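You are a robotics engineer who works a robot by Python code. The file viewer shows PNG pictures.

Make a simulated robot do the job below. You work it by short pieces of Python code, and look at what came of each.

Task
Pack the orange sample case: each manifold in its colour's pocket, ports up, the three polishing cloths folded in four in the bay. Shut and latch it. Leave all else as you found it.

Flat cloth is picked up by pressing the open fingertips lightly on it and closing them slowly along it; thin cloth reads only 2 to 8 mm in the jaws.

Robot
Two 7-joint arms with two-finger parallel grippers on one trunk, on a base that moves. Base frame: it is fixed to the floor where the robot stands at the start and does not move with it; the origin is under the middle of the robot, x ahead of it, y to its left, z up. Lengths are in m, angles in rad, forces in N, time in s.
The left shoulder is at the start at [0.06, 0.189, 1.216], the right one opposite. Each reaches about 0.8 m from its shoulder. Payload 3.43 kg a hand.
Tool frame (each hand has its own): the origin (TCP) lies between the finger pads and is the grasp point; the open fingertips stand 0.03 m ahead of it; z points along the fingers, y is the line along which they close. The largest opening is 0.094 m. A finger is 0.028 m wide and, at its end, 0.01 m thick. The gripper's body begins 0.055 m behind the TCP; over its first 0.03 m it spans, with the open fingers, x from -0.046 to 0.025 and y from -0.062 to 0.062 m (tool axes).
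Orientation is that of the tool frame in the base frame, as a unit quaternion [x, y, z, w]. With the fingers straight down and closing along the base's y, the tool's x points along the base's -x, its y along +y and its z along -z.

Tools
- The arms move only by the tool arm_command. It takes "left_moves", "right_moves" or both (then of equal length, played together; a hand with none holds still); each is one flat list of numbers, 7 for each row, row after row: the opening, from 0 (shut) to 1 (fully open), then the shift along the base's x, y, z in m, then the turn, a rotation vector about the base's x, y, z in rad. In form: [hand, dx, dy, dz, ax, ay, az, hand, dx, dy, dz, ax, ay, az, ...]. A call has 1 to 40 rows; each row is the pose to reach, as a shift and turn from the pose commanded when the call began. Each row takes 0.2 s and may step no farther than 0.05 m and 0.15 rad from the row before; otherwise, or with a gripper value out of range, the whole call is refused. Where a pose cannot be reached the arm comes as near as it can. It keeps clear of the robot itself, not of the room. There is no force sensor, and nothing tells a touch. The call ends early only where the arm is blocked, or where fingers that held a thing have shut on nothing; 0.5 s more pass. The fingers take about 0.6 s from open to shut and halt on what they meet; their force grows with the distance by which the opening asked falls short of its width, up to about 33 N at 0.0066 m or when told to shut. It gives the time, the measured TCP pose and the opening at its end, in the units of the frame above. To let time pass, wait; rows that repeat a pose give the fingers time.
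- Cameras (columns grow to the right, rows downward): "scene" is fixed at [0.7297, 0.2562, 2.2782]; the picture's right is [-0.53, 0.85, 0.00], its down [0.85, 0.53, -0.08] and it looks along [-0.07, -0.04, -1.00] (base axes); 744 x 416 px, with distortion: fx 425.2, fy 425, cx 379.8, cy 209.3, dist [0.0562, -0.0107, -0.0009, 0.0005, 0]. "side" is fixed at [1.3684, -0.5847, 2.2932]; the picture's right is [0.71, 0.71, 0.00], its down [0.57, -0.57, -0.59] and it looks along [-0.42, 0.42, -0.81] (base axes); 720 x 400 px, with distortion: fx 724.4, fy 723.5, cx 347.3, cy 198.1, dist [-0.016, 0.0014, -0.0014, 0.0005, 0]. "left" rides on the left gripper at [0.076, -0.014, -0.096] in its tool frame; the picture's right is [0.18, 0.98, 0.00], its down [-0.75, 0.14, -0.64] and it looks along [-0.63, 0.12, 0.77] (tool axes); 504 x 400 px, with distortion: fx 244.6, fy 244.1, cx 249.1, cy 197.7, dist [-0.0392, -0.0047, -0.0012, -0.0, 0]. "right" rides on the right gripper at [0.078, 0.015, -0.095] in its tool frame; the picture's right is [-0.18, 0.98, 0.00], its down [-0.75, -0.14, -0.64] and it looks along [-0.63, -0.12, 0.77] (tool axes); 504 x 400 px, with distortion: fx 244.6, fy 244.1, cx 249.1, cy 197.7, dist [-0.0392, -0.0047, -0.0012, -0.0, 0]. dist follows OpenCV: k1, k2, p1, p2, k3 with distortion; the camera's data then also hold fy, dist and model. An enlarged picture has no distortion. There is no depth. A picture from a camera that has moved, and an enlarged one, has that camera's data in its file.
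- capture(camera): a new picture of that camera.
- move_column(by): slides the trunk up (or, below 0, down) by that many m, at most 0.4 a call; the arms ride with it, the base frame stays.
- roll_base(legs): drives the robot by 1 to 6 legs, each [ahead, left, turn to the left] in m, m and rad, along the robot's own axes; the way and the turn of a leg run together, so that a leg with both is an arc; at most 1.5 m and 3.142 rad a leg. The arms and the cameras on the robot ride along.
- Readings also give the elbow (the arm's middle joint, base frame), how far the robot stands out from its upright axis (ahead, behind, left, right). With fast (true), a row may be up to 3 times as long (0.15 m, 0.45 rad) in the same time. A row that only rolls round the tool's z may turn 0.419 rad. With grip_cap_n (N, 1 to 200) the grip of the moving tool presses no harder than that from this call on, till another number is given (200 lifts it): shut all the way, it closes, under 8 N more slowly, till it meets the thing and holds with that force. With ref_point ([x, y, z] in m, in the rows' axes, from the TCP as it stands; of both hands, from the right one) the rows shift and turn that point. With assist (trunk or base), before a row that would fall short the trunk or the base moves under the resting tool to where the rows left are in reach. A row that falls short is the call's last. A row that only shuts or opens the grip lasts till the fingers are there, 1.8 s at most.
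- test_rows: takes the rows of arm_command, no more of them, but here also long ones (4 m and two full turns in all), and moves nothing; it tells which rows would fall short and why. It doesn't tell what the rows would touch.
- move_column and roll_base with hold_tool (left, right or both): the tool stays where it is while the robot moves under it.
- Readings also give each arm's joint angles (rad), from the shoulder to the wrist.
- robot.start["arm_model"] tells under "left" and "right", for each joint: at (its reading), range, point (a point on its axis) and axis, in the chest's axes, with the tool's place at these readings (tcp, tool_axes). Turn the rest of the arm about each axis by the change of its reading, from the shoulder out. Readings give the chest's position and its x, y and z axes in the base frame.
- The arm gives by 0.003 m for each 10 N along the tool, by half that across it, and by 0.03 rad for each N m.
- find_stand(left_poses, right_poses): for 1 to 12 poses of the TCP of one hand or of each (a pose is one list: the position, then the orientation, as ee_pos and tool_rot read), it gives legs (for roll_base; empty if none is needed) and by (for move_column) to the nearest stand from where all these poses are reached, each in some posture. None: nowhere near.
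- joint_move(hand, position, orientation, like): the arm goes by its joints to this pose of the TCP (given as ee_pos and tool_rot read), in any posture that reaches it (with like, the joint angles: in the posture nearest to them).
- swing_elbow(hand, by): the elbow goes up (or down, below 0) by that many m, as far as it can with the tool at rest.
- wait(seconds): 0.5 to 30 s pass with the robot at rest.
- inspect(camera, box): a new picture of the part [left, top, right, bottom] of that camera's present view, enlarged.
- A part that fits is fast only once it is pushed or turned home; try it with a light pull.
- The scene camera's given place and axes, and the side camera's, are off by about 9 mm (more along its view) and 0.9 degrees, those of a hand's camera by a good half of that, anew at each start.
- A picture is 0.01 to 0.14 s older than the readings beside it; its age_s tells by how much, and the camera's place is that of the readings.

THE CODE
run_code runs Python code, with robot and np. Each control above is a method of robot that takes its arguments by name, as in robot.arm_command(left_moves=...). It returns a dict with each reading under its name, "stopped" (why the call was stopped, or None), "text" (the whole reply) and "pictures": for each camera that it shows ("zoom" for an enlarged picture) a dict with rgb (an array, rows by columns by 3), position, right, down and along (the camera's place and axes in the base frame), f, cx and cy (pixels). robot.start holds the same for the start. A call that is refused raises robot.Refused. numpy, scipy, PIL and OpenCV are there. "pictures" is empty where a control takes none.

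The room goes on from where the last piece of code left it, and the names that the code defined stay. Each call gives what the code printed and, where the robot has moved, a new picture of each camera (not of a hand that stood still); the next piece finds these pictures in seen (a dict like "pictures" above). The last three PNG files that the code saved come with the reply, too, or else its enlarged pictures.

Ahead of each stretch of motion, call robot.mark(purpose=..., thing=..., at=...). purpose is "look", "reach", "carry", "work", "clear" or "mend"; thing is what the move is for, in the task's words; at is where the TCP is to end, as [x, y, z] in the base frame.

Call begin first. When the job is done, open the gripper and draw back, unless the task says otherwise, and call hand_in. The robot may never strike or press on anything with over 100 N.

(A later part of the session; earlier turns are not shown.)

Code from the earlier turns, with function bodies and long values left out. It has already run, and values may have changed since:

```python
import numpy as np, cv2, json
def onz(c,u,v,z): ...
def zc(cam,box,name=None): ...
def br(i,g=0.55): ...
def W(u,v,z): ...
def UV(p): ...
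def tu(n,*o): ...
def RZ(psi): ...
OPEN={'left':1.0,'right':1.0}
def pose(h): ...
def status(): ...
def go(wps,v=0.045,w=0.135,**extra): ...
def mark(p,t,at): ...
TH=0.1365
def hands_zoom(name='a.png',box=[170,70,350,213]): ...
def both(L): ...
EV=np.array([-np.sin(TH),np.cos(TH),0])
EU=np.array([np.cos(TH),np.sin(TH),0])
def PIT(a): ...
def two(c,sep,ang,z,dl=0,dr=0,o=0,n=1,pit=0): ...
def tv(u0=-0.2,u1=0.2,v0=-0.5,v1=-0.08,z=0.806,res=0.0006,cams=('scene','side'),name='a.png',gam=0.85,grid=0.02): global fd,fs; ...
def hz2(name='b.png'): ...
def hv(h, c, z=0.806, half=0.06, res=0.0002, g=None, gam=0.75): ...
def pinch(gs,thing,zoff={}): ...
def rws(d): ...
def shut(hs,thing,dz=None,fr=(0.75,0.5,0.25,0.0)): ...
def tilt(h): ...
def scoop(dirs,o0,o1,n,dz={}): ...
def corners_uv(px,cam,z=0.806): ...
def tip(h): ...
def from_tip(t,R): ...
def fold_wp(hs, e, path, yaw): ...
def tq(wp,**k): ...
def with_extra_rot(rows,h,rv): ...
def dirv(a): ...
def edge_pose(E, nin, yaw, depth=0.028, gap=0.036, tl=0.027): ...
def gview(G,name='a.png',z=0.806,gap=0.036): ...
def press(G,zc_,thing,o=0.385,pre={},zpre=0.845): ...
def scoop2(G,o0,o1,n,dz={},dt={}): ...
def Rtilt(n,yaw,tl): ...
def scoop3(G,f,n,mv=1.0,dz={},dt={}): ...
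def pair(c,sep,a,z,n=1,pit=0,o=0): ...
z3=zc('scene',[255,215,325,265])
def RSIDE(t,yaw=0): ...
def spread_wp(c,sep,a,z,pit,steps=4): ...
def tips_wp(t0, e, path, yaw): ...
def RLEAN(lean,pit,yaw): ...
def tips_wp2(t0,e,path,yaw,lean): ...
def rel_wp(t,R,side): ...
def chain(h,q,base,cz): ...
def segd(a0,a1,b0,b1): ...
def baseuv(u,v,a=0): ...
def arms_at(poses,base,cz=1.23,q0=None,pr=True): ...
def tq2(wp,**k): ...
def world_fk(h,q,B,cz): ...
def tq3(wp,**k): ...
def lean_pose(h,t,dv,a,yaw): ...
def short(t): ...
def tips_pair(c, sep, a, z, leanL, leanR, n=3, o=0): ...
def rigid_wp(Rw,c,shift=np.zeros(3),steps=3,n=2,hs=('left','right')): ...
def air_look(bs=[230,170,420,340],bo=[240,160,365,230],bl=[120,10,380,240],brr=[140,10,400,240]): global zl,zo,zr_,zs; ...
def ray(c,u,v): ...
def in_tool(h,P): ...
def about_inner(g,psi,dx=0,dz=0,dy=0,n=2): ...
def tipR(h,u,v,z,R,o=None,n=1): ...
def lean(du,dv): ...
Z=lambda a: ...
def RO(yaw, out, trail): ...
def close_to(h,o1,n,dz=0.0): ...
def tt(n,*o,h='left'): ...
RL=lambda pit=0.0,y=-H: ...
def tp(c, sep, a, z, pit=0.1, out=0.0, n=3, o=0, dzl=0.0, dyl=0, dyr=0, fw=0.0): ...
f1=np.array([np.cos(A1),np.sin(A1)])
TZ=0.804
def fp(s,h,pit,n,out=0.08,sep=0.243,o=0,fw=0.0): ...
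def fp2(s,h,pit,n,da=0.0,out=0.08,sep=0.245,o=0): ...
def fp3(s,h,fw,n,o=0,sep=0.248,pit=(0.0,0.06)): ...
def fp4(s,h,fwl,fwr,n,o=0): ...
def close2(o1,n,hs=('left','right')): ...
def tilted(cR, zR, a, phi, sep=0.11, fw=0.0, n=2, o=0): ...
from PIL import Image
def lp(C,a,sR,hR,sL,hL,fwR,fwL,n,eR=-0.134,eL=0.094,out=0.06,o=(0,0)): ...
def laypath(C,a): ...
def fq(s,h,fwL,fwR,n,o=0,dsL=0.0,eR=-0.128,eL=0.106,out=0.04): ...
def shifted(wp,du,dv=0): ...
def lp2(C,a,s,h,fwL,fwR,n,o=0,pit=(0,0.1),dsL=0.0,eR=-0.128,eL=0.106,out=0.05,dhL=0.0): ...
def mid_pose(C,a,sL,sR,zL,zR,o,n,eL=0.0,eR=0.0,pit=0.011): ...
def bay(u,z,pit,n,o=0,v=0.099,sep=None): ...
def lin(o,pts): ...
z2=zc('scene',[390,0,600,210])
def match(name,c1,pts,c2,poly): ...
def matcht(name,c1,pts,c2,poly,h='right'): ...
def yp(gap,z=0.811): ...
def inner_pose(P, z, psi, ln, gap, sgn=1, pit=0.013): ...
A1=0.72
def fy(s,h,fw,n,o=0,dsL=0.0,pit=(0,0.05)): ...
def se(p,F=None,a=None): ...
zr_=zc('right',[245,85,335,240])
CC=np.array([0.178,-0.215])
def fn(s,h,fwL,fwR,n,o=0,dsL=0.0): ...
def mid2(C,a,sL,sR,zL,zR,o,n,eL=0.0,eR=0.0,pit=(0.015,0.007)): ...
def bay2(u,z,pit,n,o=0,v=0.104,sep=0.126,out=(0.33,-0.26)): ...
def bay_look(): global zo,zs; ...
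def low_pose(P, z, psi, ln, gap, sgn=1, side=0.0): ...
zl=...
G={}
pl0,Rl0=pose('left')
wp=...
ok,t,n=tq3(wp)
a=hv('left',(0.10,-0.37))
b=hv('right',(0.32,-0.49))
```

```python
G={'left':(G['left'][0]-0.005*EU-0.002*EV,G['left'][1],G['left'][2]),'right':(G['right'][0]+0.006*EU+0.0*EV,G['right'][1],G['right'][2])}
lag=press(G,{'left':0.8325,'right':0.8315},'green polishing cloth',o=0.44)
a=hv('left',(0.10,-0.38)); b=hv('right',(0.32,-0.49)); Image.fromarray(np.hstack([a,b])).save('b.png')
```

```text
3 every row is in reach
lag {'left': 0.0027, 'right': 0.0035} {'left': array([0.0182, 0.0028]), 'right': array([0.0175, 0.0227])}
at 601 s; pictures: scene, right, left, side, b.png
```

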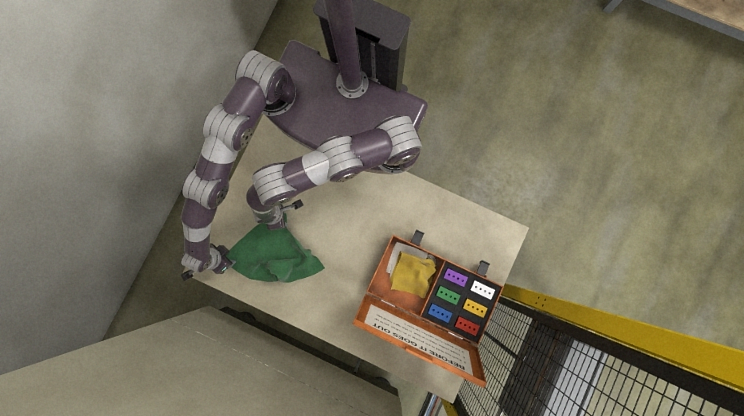

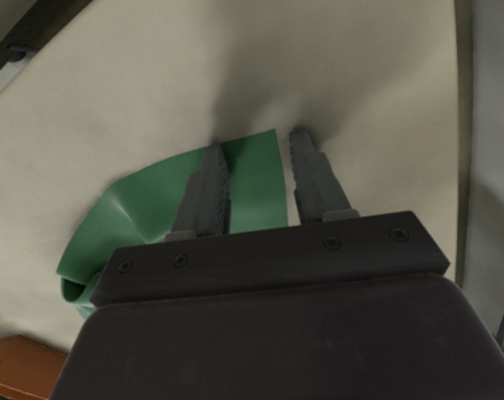

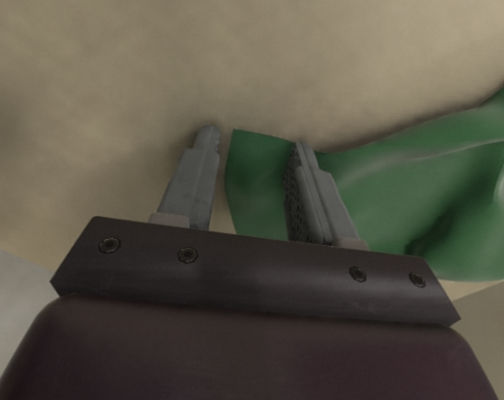

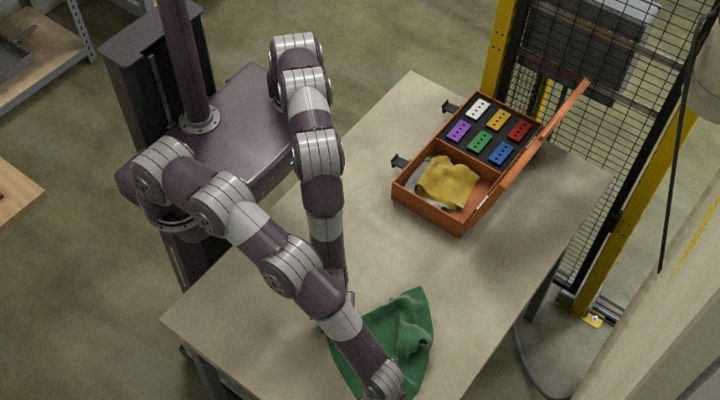

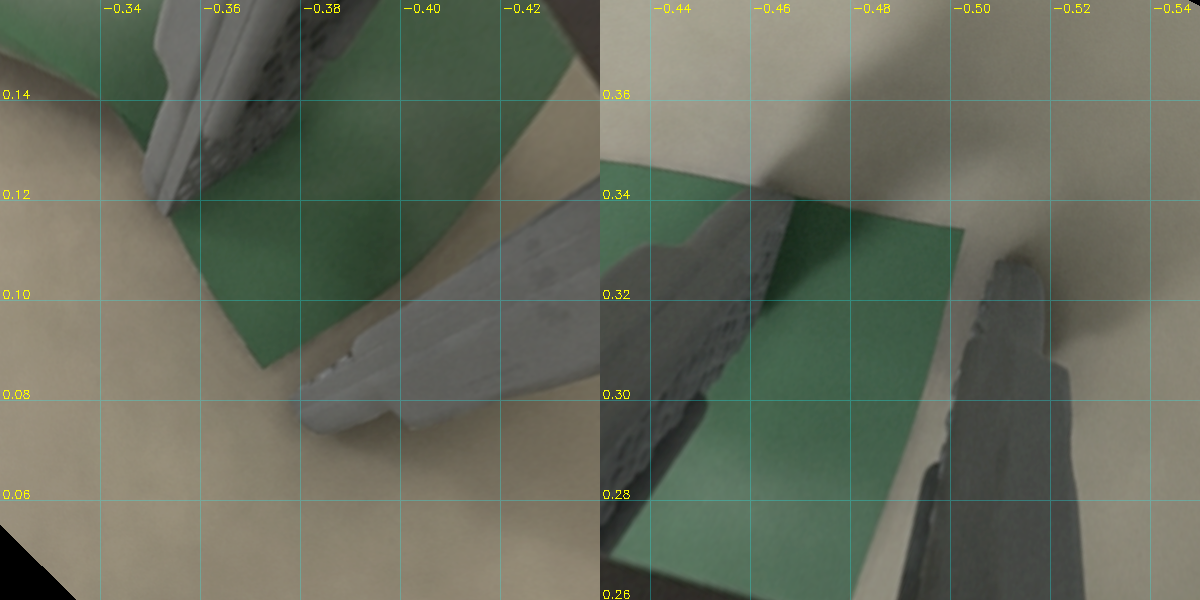

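```python
mark('work','green polishing cloth',pose('left')[0])
r=scoop3(G,0.4,4)
hands_zoom('a.png')
```

```text
gaps {'left': 0.0165, 'right': 0.0154} z {'left': 0.8355, 'right': 0.8354} 602.4
at 602 s; pictures: scene, right, left, side, a.png
```

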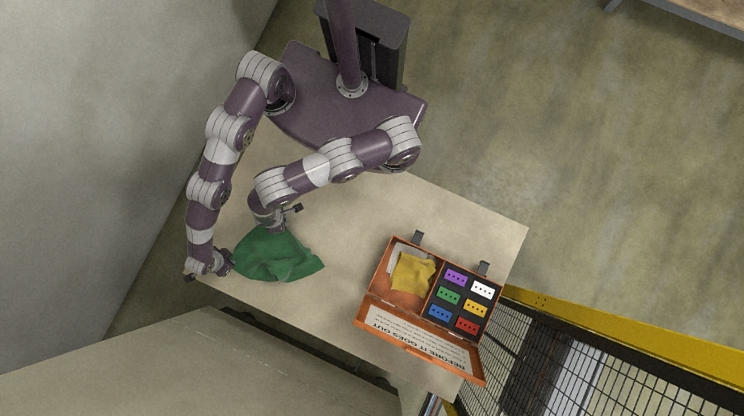

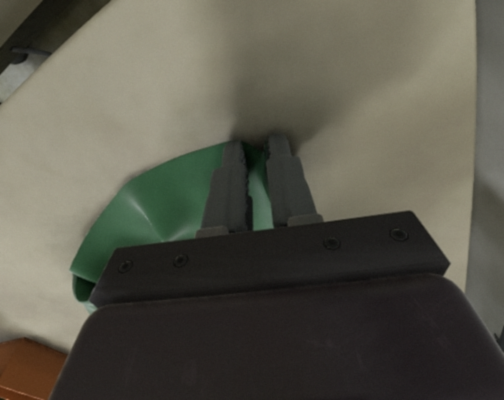

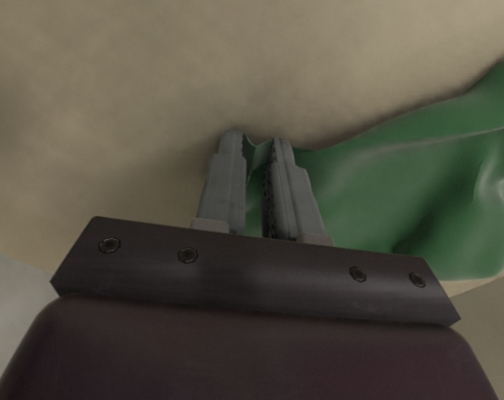

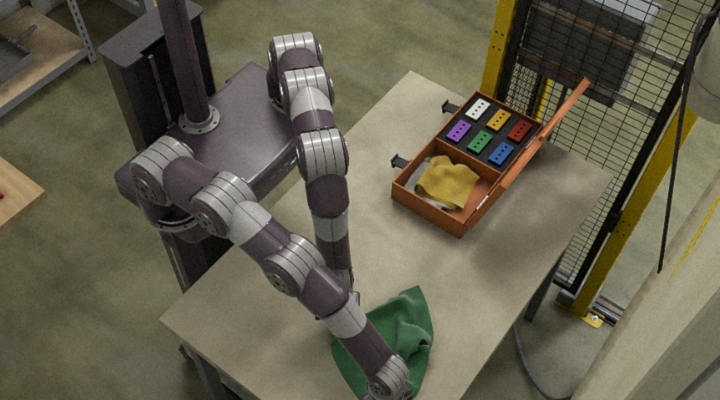

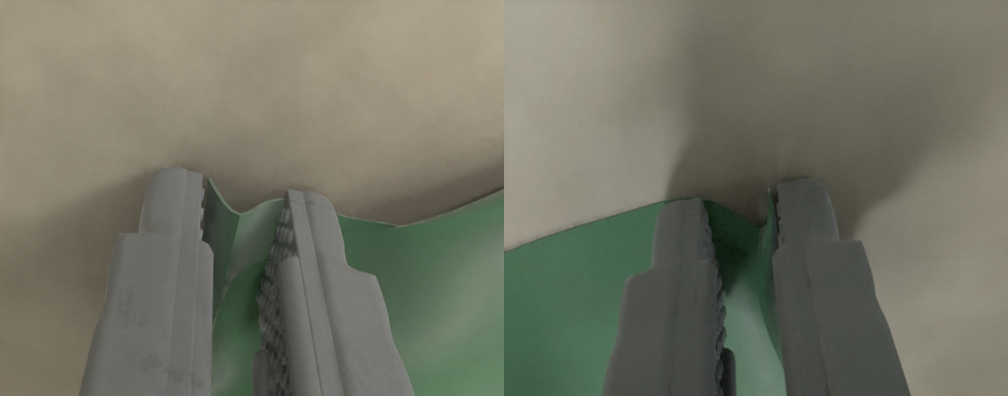

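```python
r=scoop3(G,0,3)
hands_zoom('a.png')
status()
print(UV(tip('left')),UV(tip('right')),np.linalg.norm(tip('left')-tip('right')))
```

```text
gaps {'left': 0.0019, 'right': 0.0019} z {'left': 0.8355, 'right': 0.8354} 603.5
left [ 0.8452 -0.0836  0.8355] uv [ 0.1247 -0.3672  0.8355] rot [ 0.0124 -0.0185 -0.8279] gap 0.0019 q [-0.691, 1.244, 0.079, 1.532, -0.049, 0.269, -0.223]
right [ 1.0568 -0.1543  0.8354] uv [ 0.3247 -0.4661  0.8354] rot [-0.0208 -0.0268  2.9632] gap 0.0019 q [-0.014, 1.422, 0.234, 0.71, 0.021, 0.756, -2.831]
t 603.5 base [0.446, -0.053, 0.135] chest [0.4484, -0.0559, 1.2346] stopped None
[ 0.1253 -0.3672  0.8055] [ 0.3252 -0.4656  0.8054] 0.22281181248593196
at 603 s; pictures: scene, right, left, side, a.png
```

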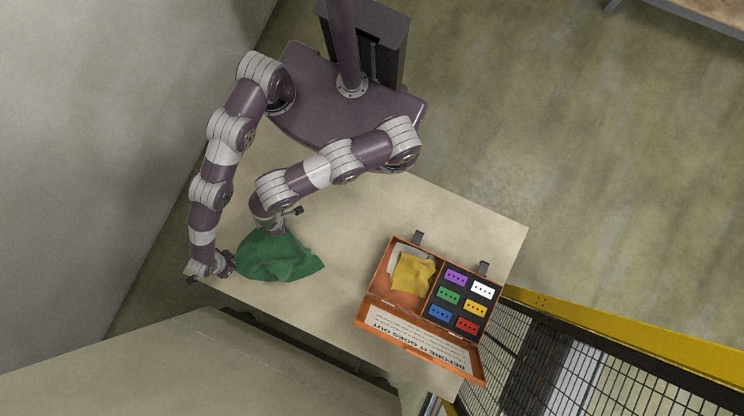

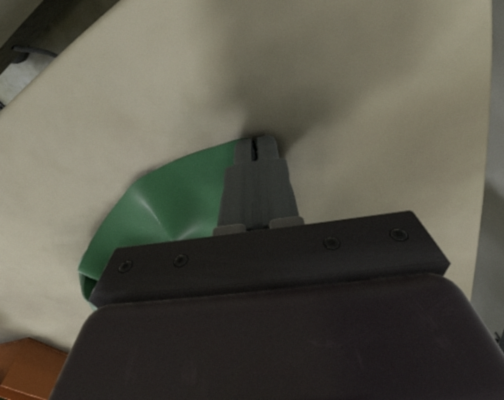

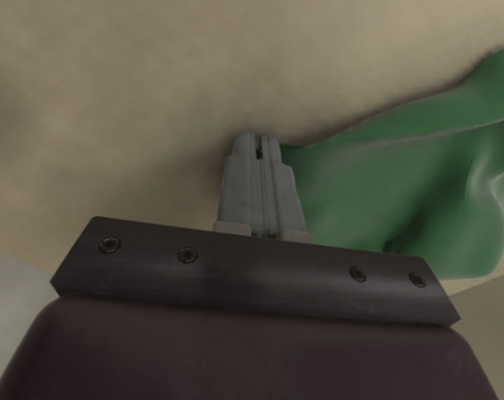

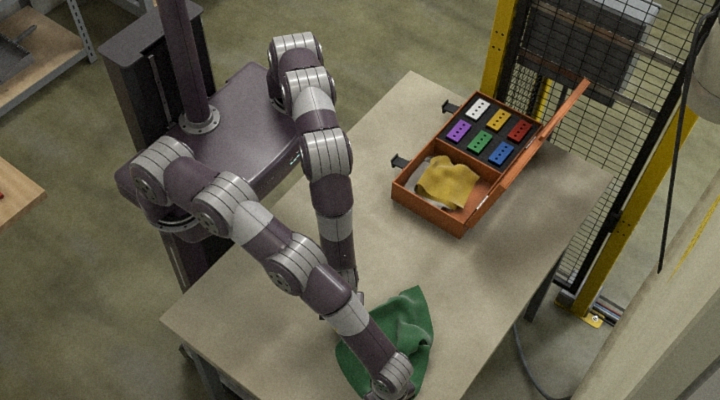

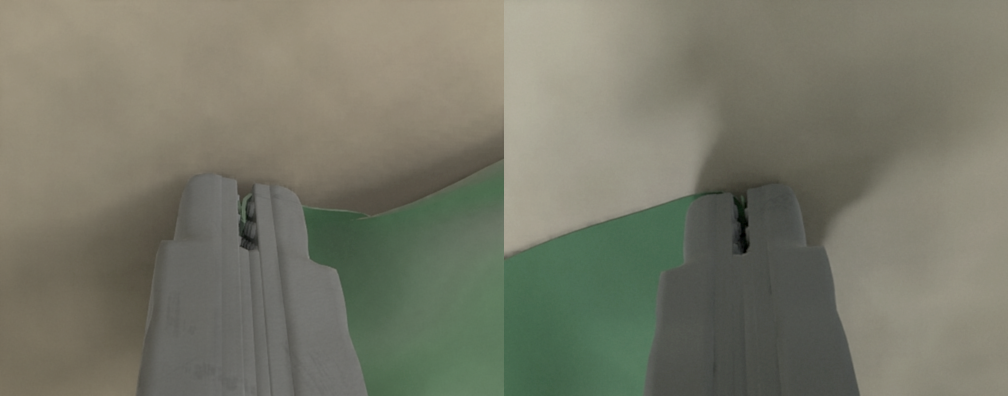

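```python
CC=np.array([0.185,-0.32]); A1=0.72; f1=np.array([np.cos(A1),np.sin(A1)])
print(TZ)
c1=CC+0.085*f1
L=[tp((0.228,-0.405),0.226,1.07,0.84,(0.02,0.05),out=0.02,n=2,dyl=-0.4,dyr=0.15),
   tp((0.238,-0.345),0.232,0.9,0.97,(0.06,0.17),out=0.06,n=4,dyl=-0.2,dyr=0.06),
   tp(c1,0.236,A1,1.105,(0.12,0.32),out=0.08,n=4)]
wp=both(L); print(tq3(wp))
L2=L+[fp(0.085,0.268,(0.12,0.32),3,sep=.238), fp(0.06,0.232,(0.1,0.3),2), fp(0,0.18,(0.06,0.22),3), fp(-0.078,0.118,(0,0.12),4), fp(-0.055,0.098,(0,0.1),2)]
print(tq3(both(L2)))
```

```text
0.804
(True, 'every row is in reach', 10)
(True, 'every row is in reach', 25)
at 603 s; pictures: scene, side
```

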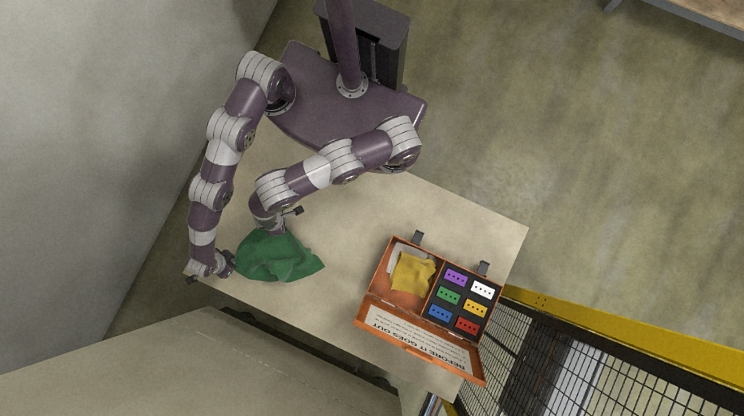

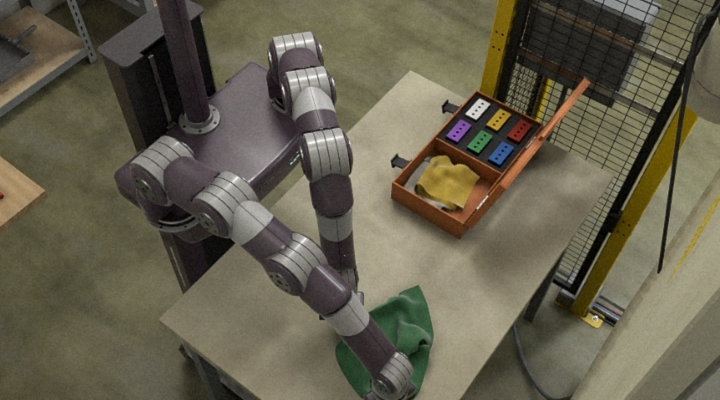

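```python
mark('carry','green polishing cloth',wp['left'][-1][0])
r=go(wp); status()
air_look()
```

```text
left [0.8619 0.1107 1.1319] uv [ 0.1677 -0.177   1.1319] rot [ 0.0818 -0.0266 -0.7197] gap 0.0019 q [-0.251, 0.429, -0.026, 1.991, -0.11, 0.705, -0.522]
right [ 1.031  -0.04    1.1295] uv [ 0.3147 -0.3493  1.1295] rot [-0.4573 -0.1585  2.3931] gap 0.0019 q [-0.3, 0.499, 0.403, 1.269, -0.272, 0.649, -1.805]
t 606.6 base [0.446, -0.0529, 0.135] chest [0.4497, -0.0545, 1.2345] stopped None
at 607 s; pictures: scene, right, left, side, a.png, b.png
```

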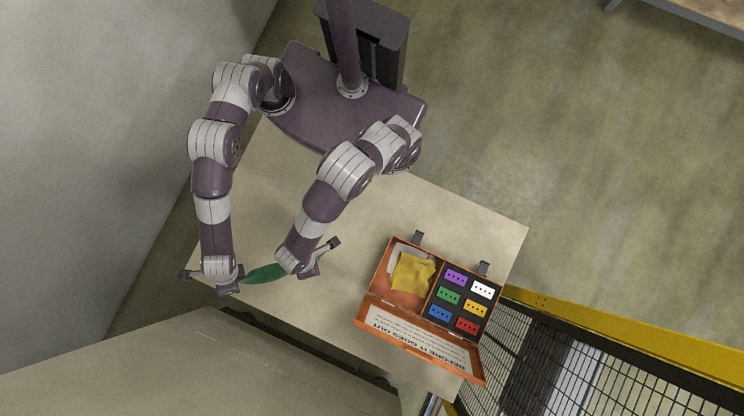

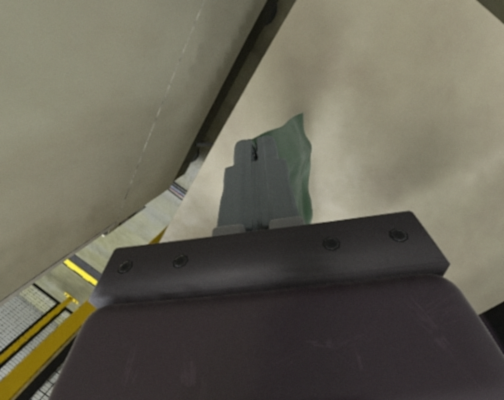

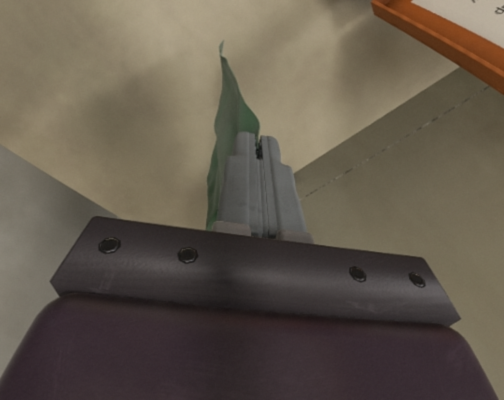

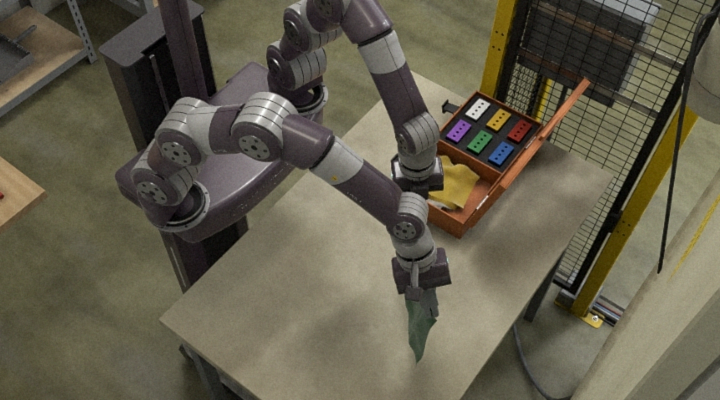

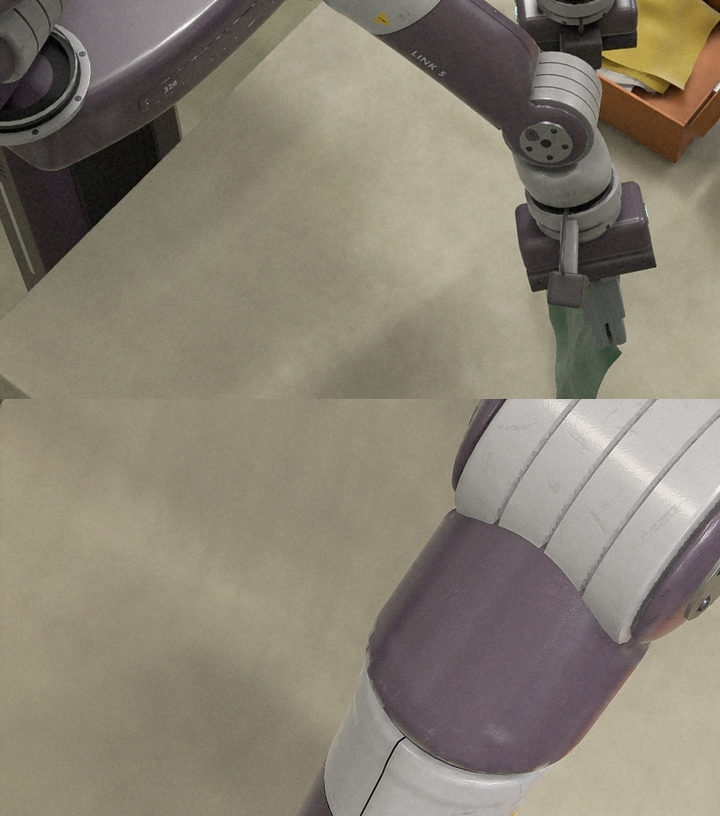

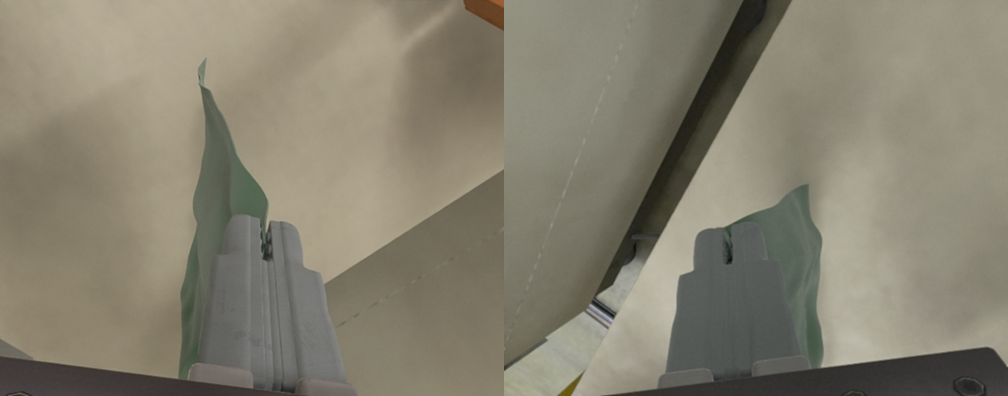

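```python
zs=zc('side',[370,270,470,380]); zo=zc('scene',[225,240,335,305])
Image.fromarray(br(np.vstack([zs['rgb'],zo['rgb'][:,:720]]),0.8)).save('a.png')
print(zs['rgb'].shape,zo['rgb'].shape)
for h,px in (('left',(205,58)),('right',(807-504,184))):
    c=zl if h=='left' else zr_
    for z in (0.83,0.845,0.86,0.875):
        p=UV(onz(c,px[0],px[1],z)); print(h,z,np.round(p,3),se(p,c1,A1))
```

```text
(399, 720, 3) (417, 744, 3)
left 0.83 [ 0.139 -0.171  0.83 ] (-0.0215, 0.1425)
left 0.845 [ 0.137 -0.17   0.845] (-0.0218, 0.1444)
left 0.86 [ 0.136 -0.168  0.86 ] (-0.0221, 0.1464)
left 0.875 [ 0.134 -0.167  0.875] (-0.0224, 0.1483)
right 0.83 [ 0.327 -0.354  0.83 ] (-0.001, -0.1195)
right 0.845 [ 0.327 -0.356  0.845] (-0.0026, -0.1207)
right 0.86 [ 0.326 -0.358  0.86 ] (-0.0042, -0.122)
right 0.875 [ 0.326 -0.36   0.875] (-0.0057, -0.1232)
at 609 s; pictures: a.png
```

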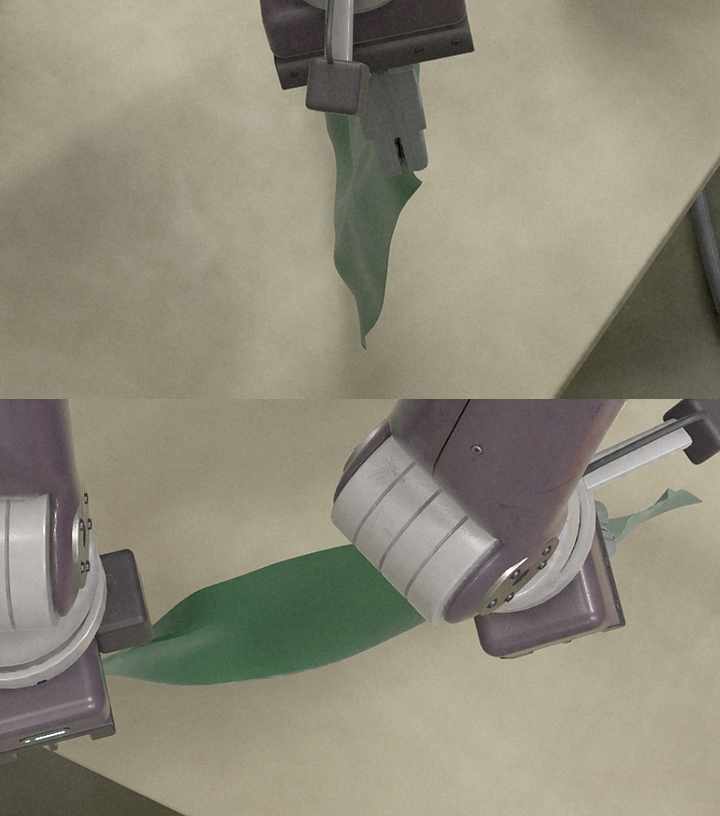

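```python
p=tu('L',(zl,206,58),(zo,702,103)); print(se(p,c1,A1))
p=tu('R',(zr_,303,184),(zs,364,348)); print(se(p,c1,A1))
z2=zc('left',[200,20,260,90]); z3=zc('scene',[305,240,345,265]); Image.fromarray(br(np.hstack([z2['rgb'][:400],z3['rgb'][:400]]),0.8)).save('a.png')
```

```text
L [ 0.1855 -0.2054  0.3633] [0.0031, 0.0031]
(-0.009, 0.0858)
R [ 0.3268 -0.3593  0.8713] [0.0011, 0.0011]
(-0.0043, -0.123)
Traceback (most recent call last):
  File "code301", line 3, in <module>
    z2=zc('left',[200,20,260,90]); z3=zc('scene',[305,240,345,265]); Image.fromarray(br(np.hstack([z2['rgb'][:400],z3['rgb'][:400]]),0.8)).save('a.png')
                                                                                        ~~~~~~~~~^^^^^^^^^^^^^^^^^^^^^^^^^^^^^^^^^^^
ValueError: all the input array dimensions except for the concatenation axis must match exactly, but along dimension 0, the array at index 0 has size 396 and the array at index 1 has size 400
at 609 s; pictures: 1983_zoom.png, 1984_zoom.png
```

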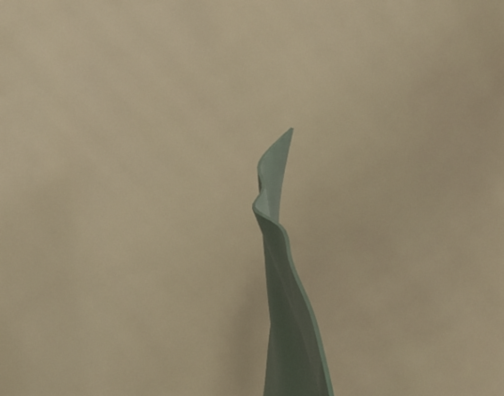

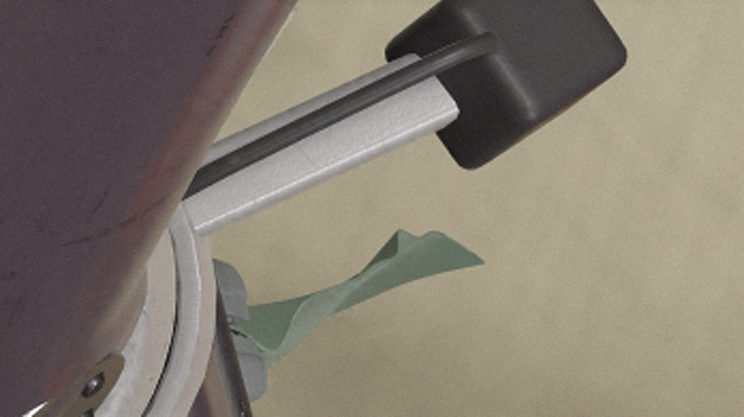

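```python
L=[fp(0.08,0.262,(0.12,0.32),2,sep=.238), fp(0.06,0.228,(0.1,0.3),2,sep=.24), fp(0,0.176,(0.06,0.22),3,sep=.24), fp(-0.078,0.115,(0,0.12),4,sep=.24), fp(-0.055,0.096,(0,0.1),2,sep=.24)]
wp=both(L); ok=tq3(wp); print(ok)
if ok[0]:
    mark('work','green polishing cloth',wp['left'][-1][0]); r=go(wp); status()
    tv(0.0,0.42,-0.55,-0.1,res=0.0007,name='a.png')
    hands_zoom('b.png',[80,0,440,285])
```

```text
(True, 'every row is in reach', 13)
left [0.7732 0.007  0.9297] uv [ 0.0657 -0.2677  0.9297] rot [ 0.0286  0.0797 -0.7108] gap 0.0019 q [-0.581, 0.778, 0.258, 1.979, -0.117, 0.204, -0.148]
right [ 0.948  -0.1477  0.929 ] uv [ 0.2178 -0.4447  0.929 ] rot [-0.2126 -0.0259  2.4214] gap 0.0019 q [-0.108, 0.651, 0.648, 1.459, -0.312, 0.246, -1.888]
t 611.7 base [0.446, -0.0529, 0.135] chest [0.4507, -0.0547, 1.2344] stopped None
at 612 s; pictures: scene, right, left, side, a.png, b.png
```

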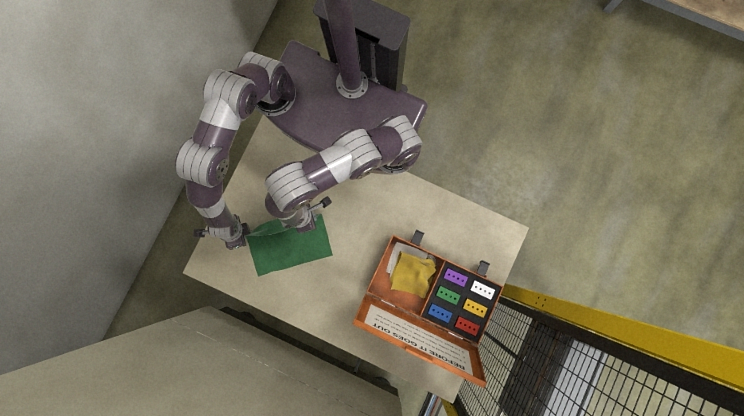

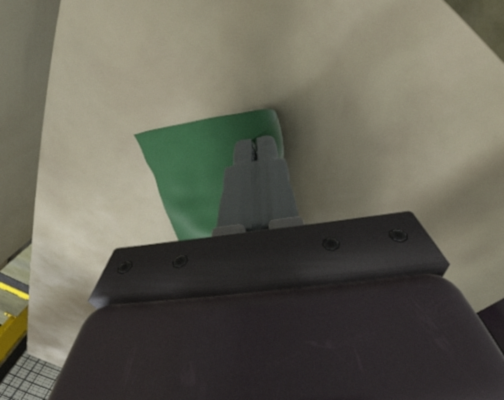

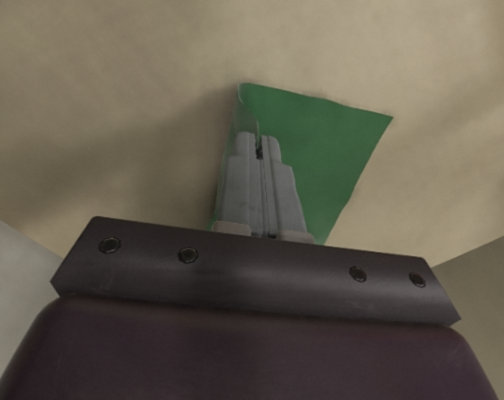

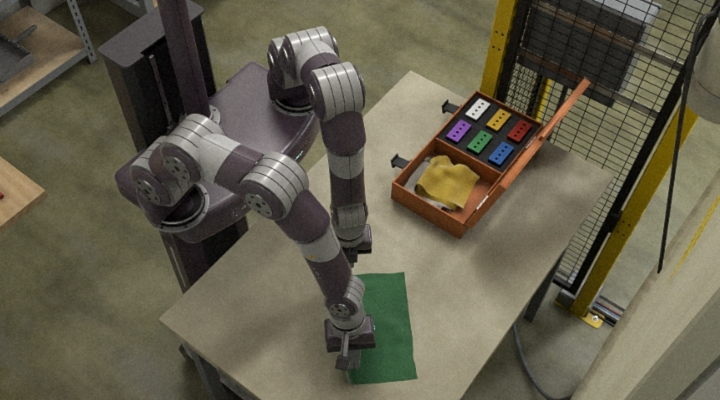

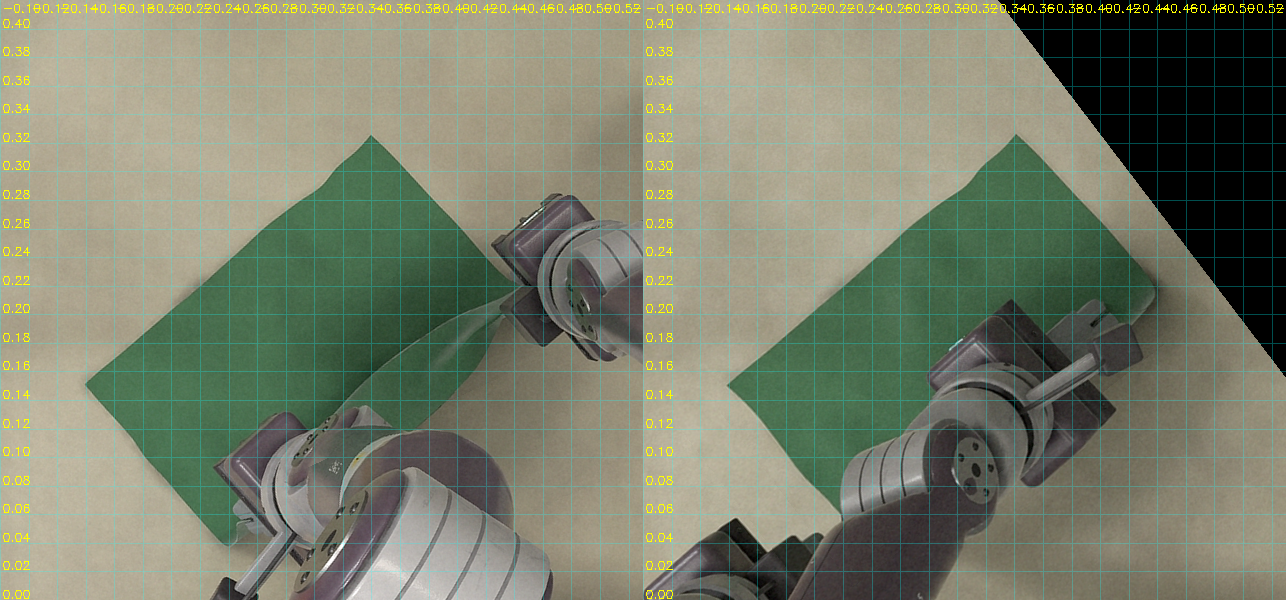

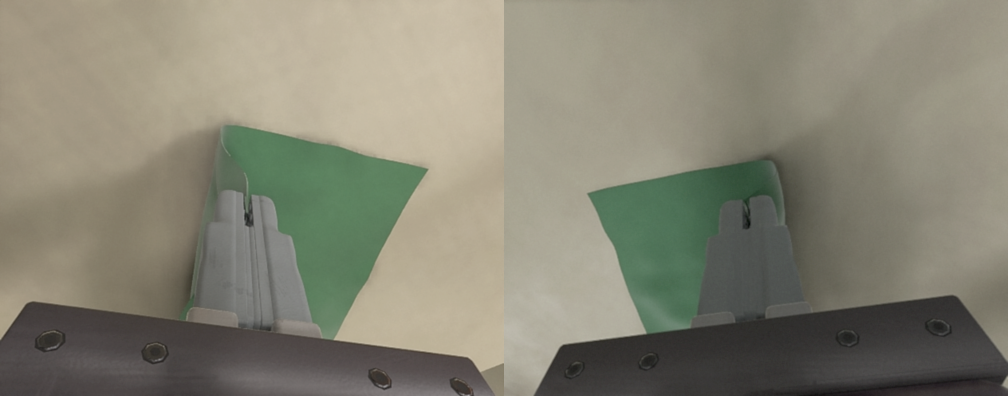

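```python
zl=zc('left',[80,0,440,285]); zr_=zc('right',[80,0,440,285])
pl=UV(onz(zl,428,169,0.805)); pr=UV(onz(zr_,588-504,193,0.805)); print(pl,pr,np.linalg.norm(pl-pr))
FMg=(pl[:2]+pr[:2])/2; d=pl-pr; AG=np.arctan2(-d[0],d[1]); print(FMg,AG)
print('fold L',se(UV(onz(zl,226,125,0.81)),FMg,AG),'fold R',se(UV(onz(zr_,770-504,160,0.81)),FMg,AG))
print('tips',se(UV(tip('left')),FMg,AG),se(UV(tip('right')),FMg,AG))
```

```text
[ 0.1524 -0.1581  0.805 ] [ 0.334  -0.3607  0.805 ] 0.2720843947089142
[ 0.2432 -0.2594] 0.7308205428023674
fold L (-0.1487, 0.139) fold R (-0.1489, -0.1389)
tips (-0.1377, 0.1149) (-0.1404, -0.1254)
at 612 s; pictures: 2000_zoom.png, 2001_zoom.png
```

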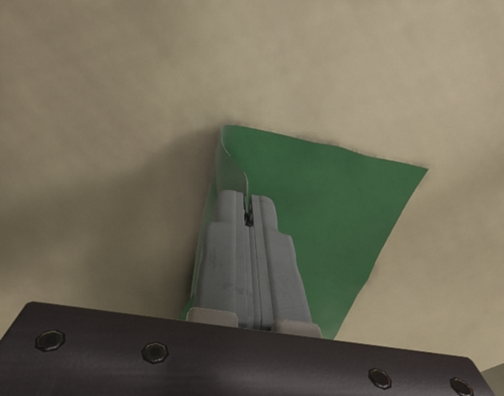

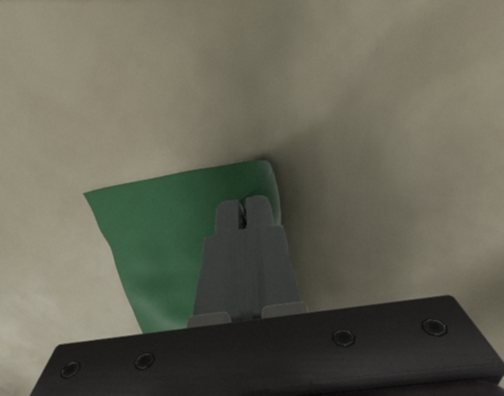

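```python
FMg=np.array([0.242,-0.2595]); AG=0.727
k=dict(eR=-0.121,eL=0.119)
L=[lp2(FMg,AG,-0.095,0.068,-0.15,-0.08,3,**k),lp2(FMg,AG,-0.058,0.035,-0.32,-0.18,3,**k),lp2(FMg,AG,-0.043,0.016,-0.4,-0.25,2,**k)]
wp=both(L); ok=tq3(wp); print(ok)
if not ok[0]:
    L=[lp2(FMg,AG,-0.095,0.068,-0.15,-0.05,3,**k),lp2(FMg,AG,-0.058,0.035,-0.32,-0.12,3,**k),lp2(FMg,AG,-0.043,0.016,-0.4,-0.16,2,**k)]
    wp=both(L); ok=tq3(wp); print(ok); FWR=-0.16
else: FWR=-0.25
if ok[0]:
    mark('work','green polishing cloth',wp['left'][-1][0]); r=go(wp); status()
    tv(0.0,0.42,-0.55,-0.1,res=0.0007,name='a.png')
    hands_zoom('b.png',[80,0,440,285])
```

```text
(True, 'every row is in reach', 8)
left [0.8382 0.0925 0.8479] uv [ 0.1417 -0.1918  0.8479] rot [-0.3618  0.185  -0.7011] gap 0.0021 q [-0.12, 1.159, 0.248, 1.471, 0.463, 0.618, -1.15]
right [ 1.0129 -0.066   0.8494] uv [ 0.2932 -0.3726  0.8494] rot [-0.0676  0.2598  2.4242] gap 0.0019 q [-0.276, 1.382, 0.236, 0.756, -0.234, 0.881, -1.866]
t 614.6 base [0.446, -0.0529, 0.135] chest [0.4508, -0.0542, 1.2344] stopped None
at 615 s; pictures: scene, right, left, side, a.png, b.png
```

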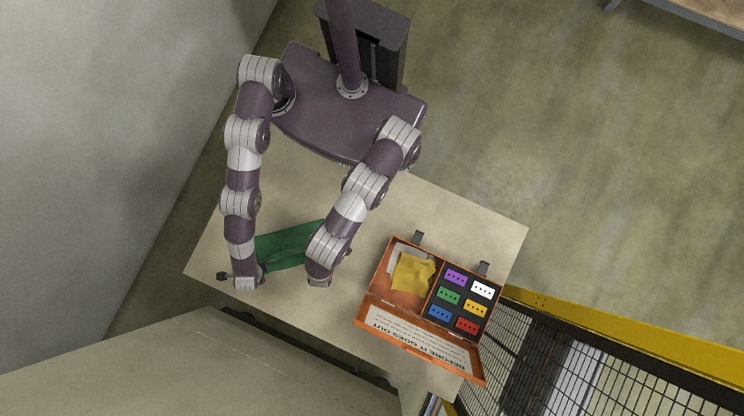

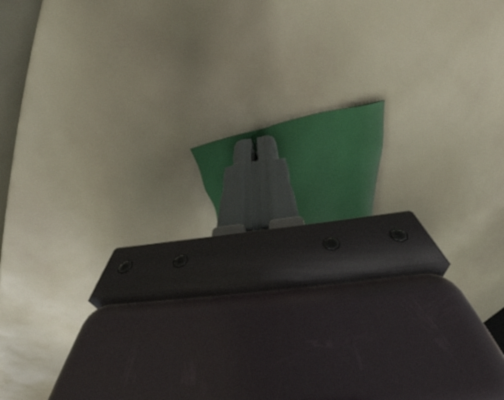

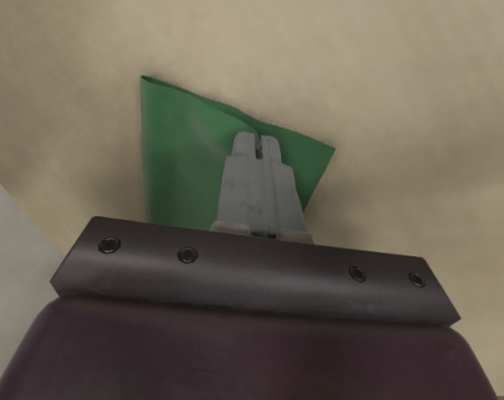

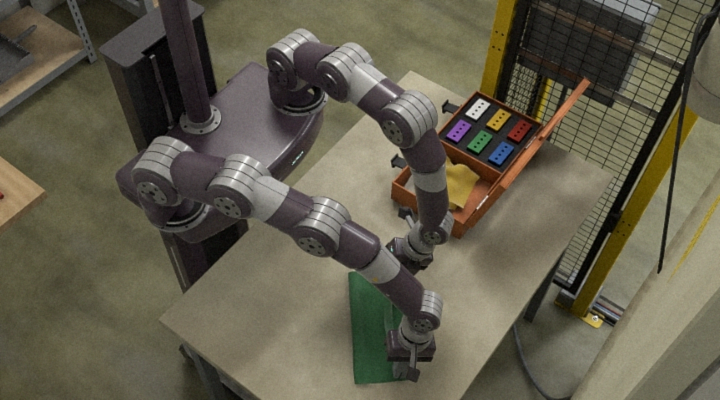

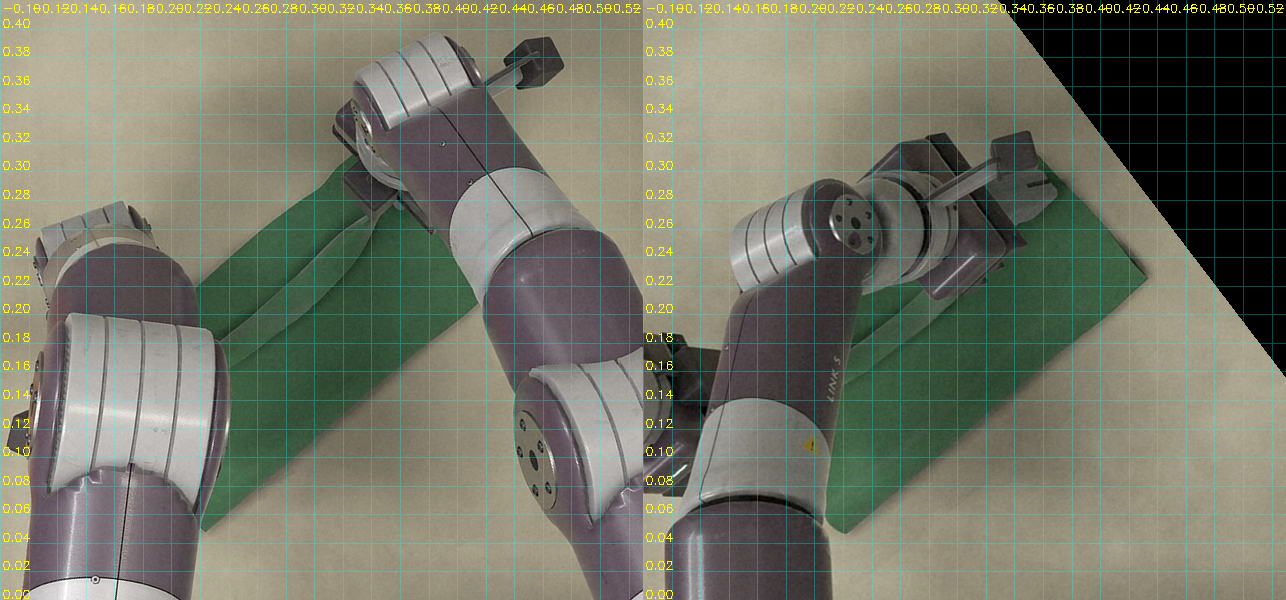

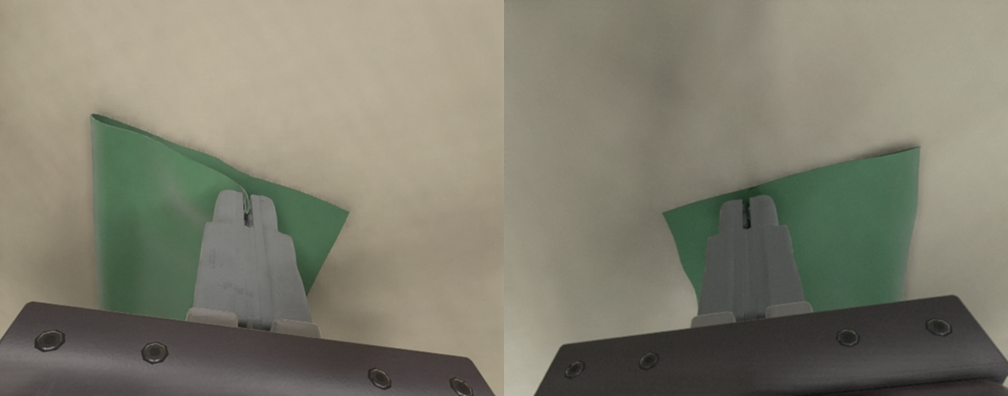

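```python
zl=zc('left',[80,0,440,285]); zr_=zc('right',[80,0,440,285])
for n,c,px,z in (('farL',zl,(350,211),0.805),('foldL',zl,(92,115),0.808),('farR',zr_,(663-504,212),0.805),('foldR',zr_,(919-504,148),0.808)):
    print(n,se(UV(onz(c,*px,z)),FMg,AG))
print('tips',se(UV(tip('left')),FMg,AG),se(UV(tip('right')),FMg,AG),tip('left')[2],tip('right')[2])
zs=zc('scene',[235,205,335,285]); Image.fromarray(br(zs['rgb'],0.75)).save('a.png')
hands_zoom('b.png',[190,90,320,193])
```

```text
farL (0.002, 0.1359)
foldL (-0.1335, 0.1403)
farR (-0.0005, -0.1351)
foldR (-0.1335, -0.1381)
tips (-0.0415, 0.1186) (-0.042, -0.1221) 0.8202447522696861 0.8200408797990197
at 615 s; pictures: a.png, b.png
```

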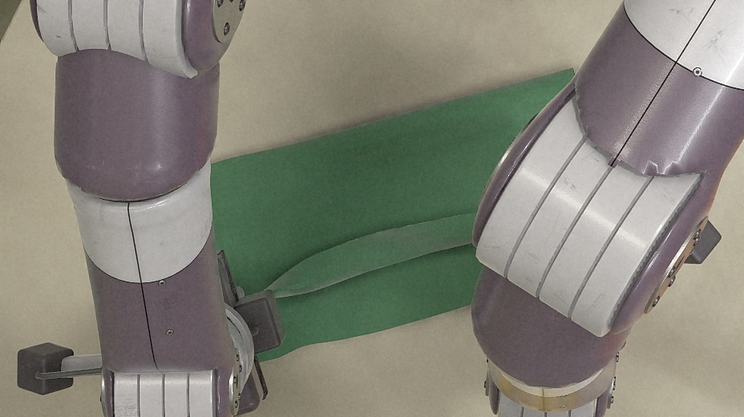

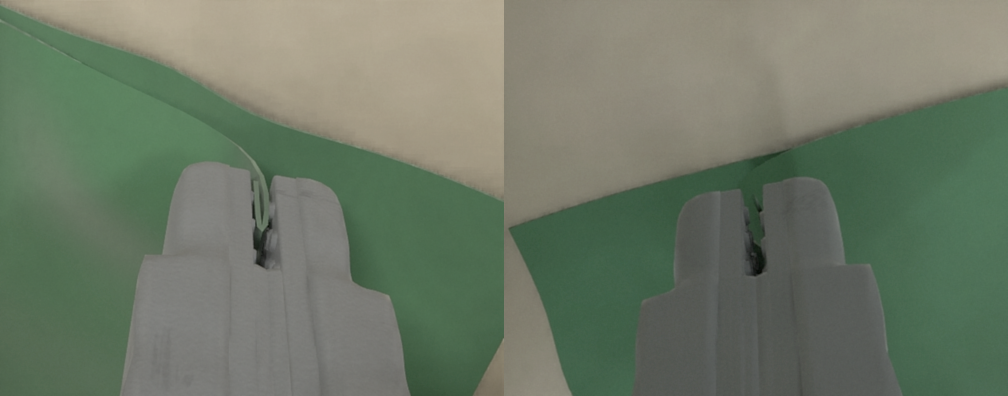

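```python
k=dict(eR=-0.121,eL=0.119)
L=[lp2(FMg,AG,-0.031,0.015,-0.38,-0.22,3,o=0.28,**k),lp2(FMg,AG,-0.013,0.014,-0.33,-0.17,2,o=0.28,**k),lp2(FMg,AG,0.004,0.016,-0.26,-0.1,2,o=0.28,**k),lp2(FMg,AG,0.008,0.06,-0.12,0.0,2,o=0.4,**k)]
wp=both(L); ok=tq3(wp); print(ok)
if ok[0]:
    mark('clear','green polishing cloth',wp['left'][-1][0]); r=go(wp); status()
    tv(0.0,0.42,-0.55,-0.1,res=0.0007,name='a.png')
    hands_zoom('b.png',[80,0,440,285])
```

```text
(True, 'every row is in reach', 9)
left [0.8644 0.1237 0.8937] uv [ 0.1719 -0.1645  0.8937] rot [-0.1022  0.094  -0.6988] gap 0.0381 q [-0.145, 0.967, 0.253, 1.623, 0.154, 0.419, -0.833]
right [ 1.0393 -0.0334  0.8942] uv [ 0.3238 -0.3439  0.8942] rot [-0.1737 -0.0285  2.4243] gap 0.0379 q [-0.272, 1.183, 0.318, 0.88, -0.126, 0.649, -1.925]
t 617.6 base [0.446, -0.0529, 0.135] chest [0.4508, -0.0542, 1.2344] stopped None
at 618 s; pictures: scene, right, left, side, a.png, b.png
```

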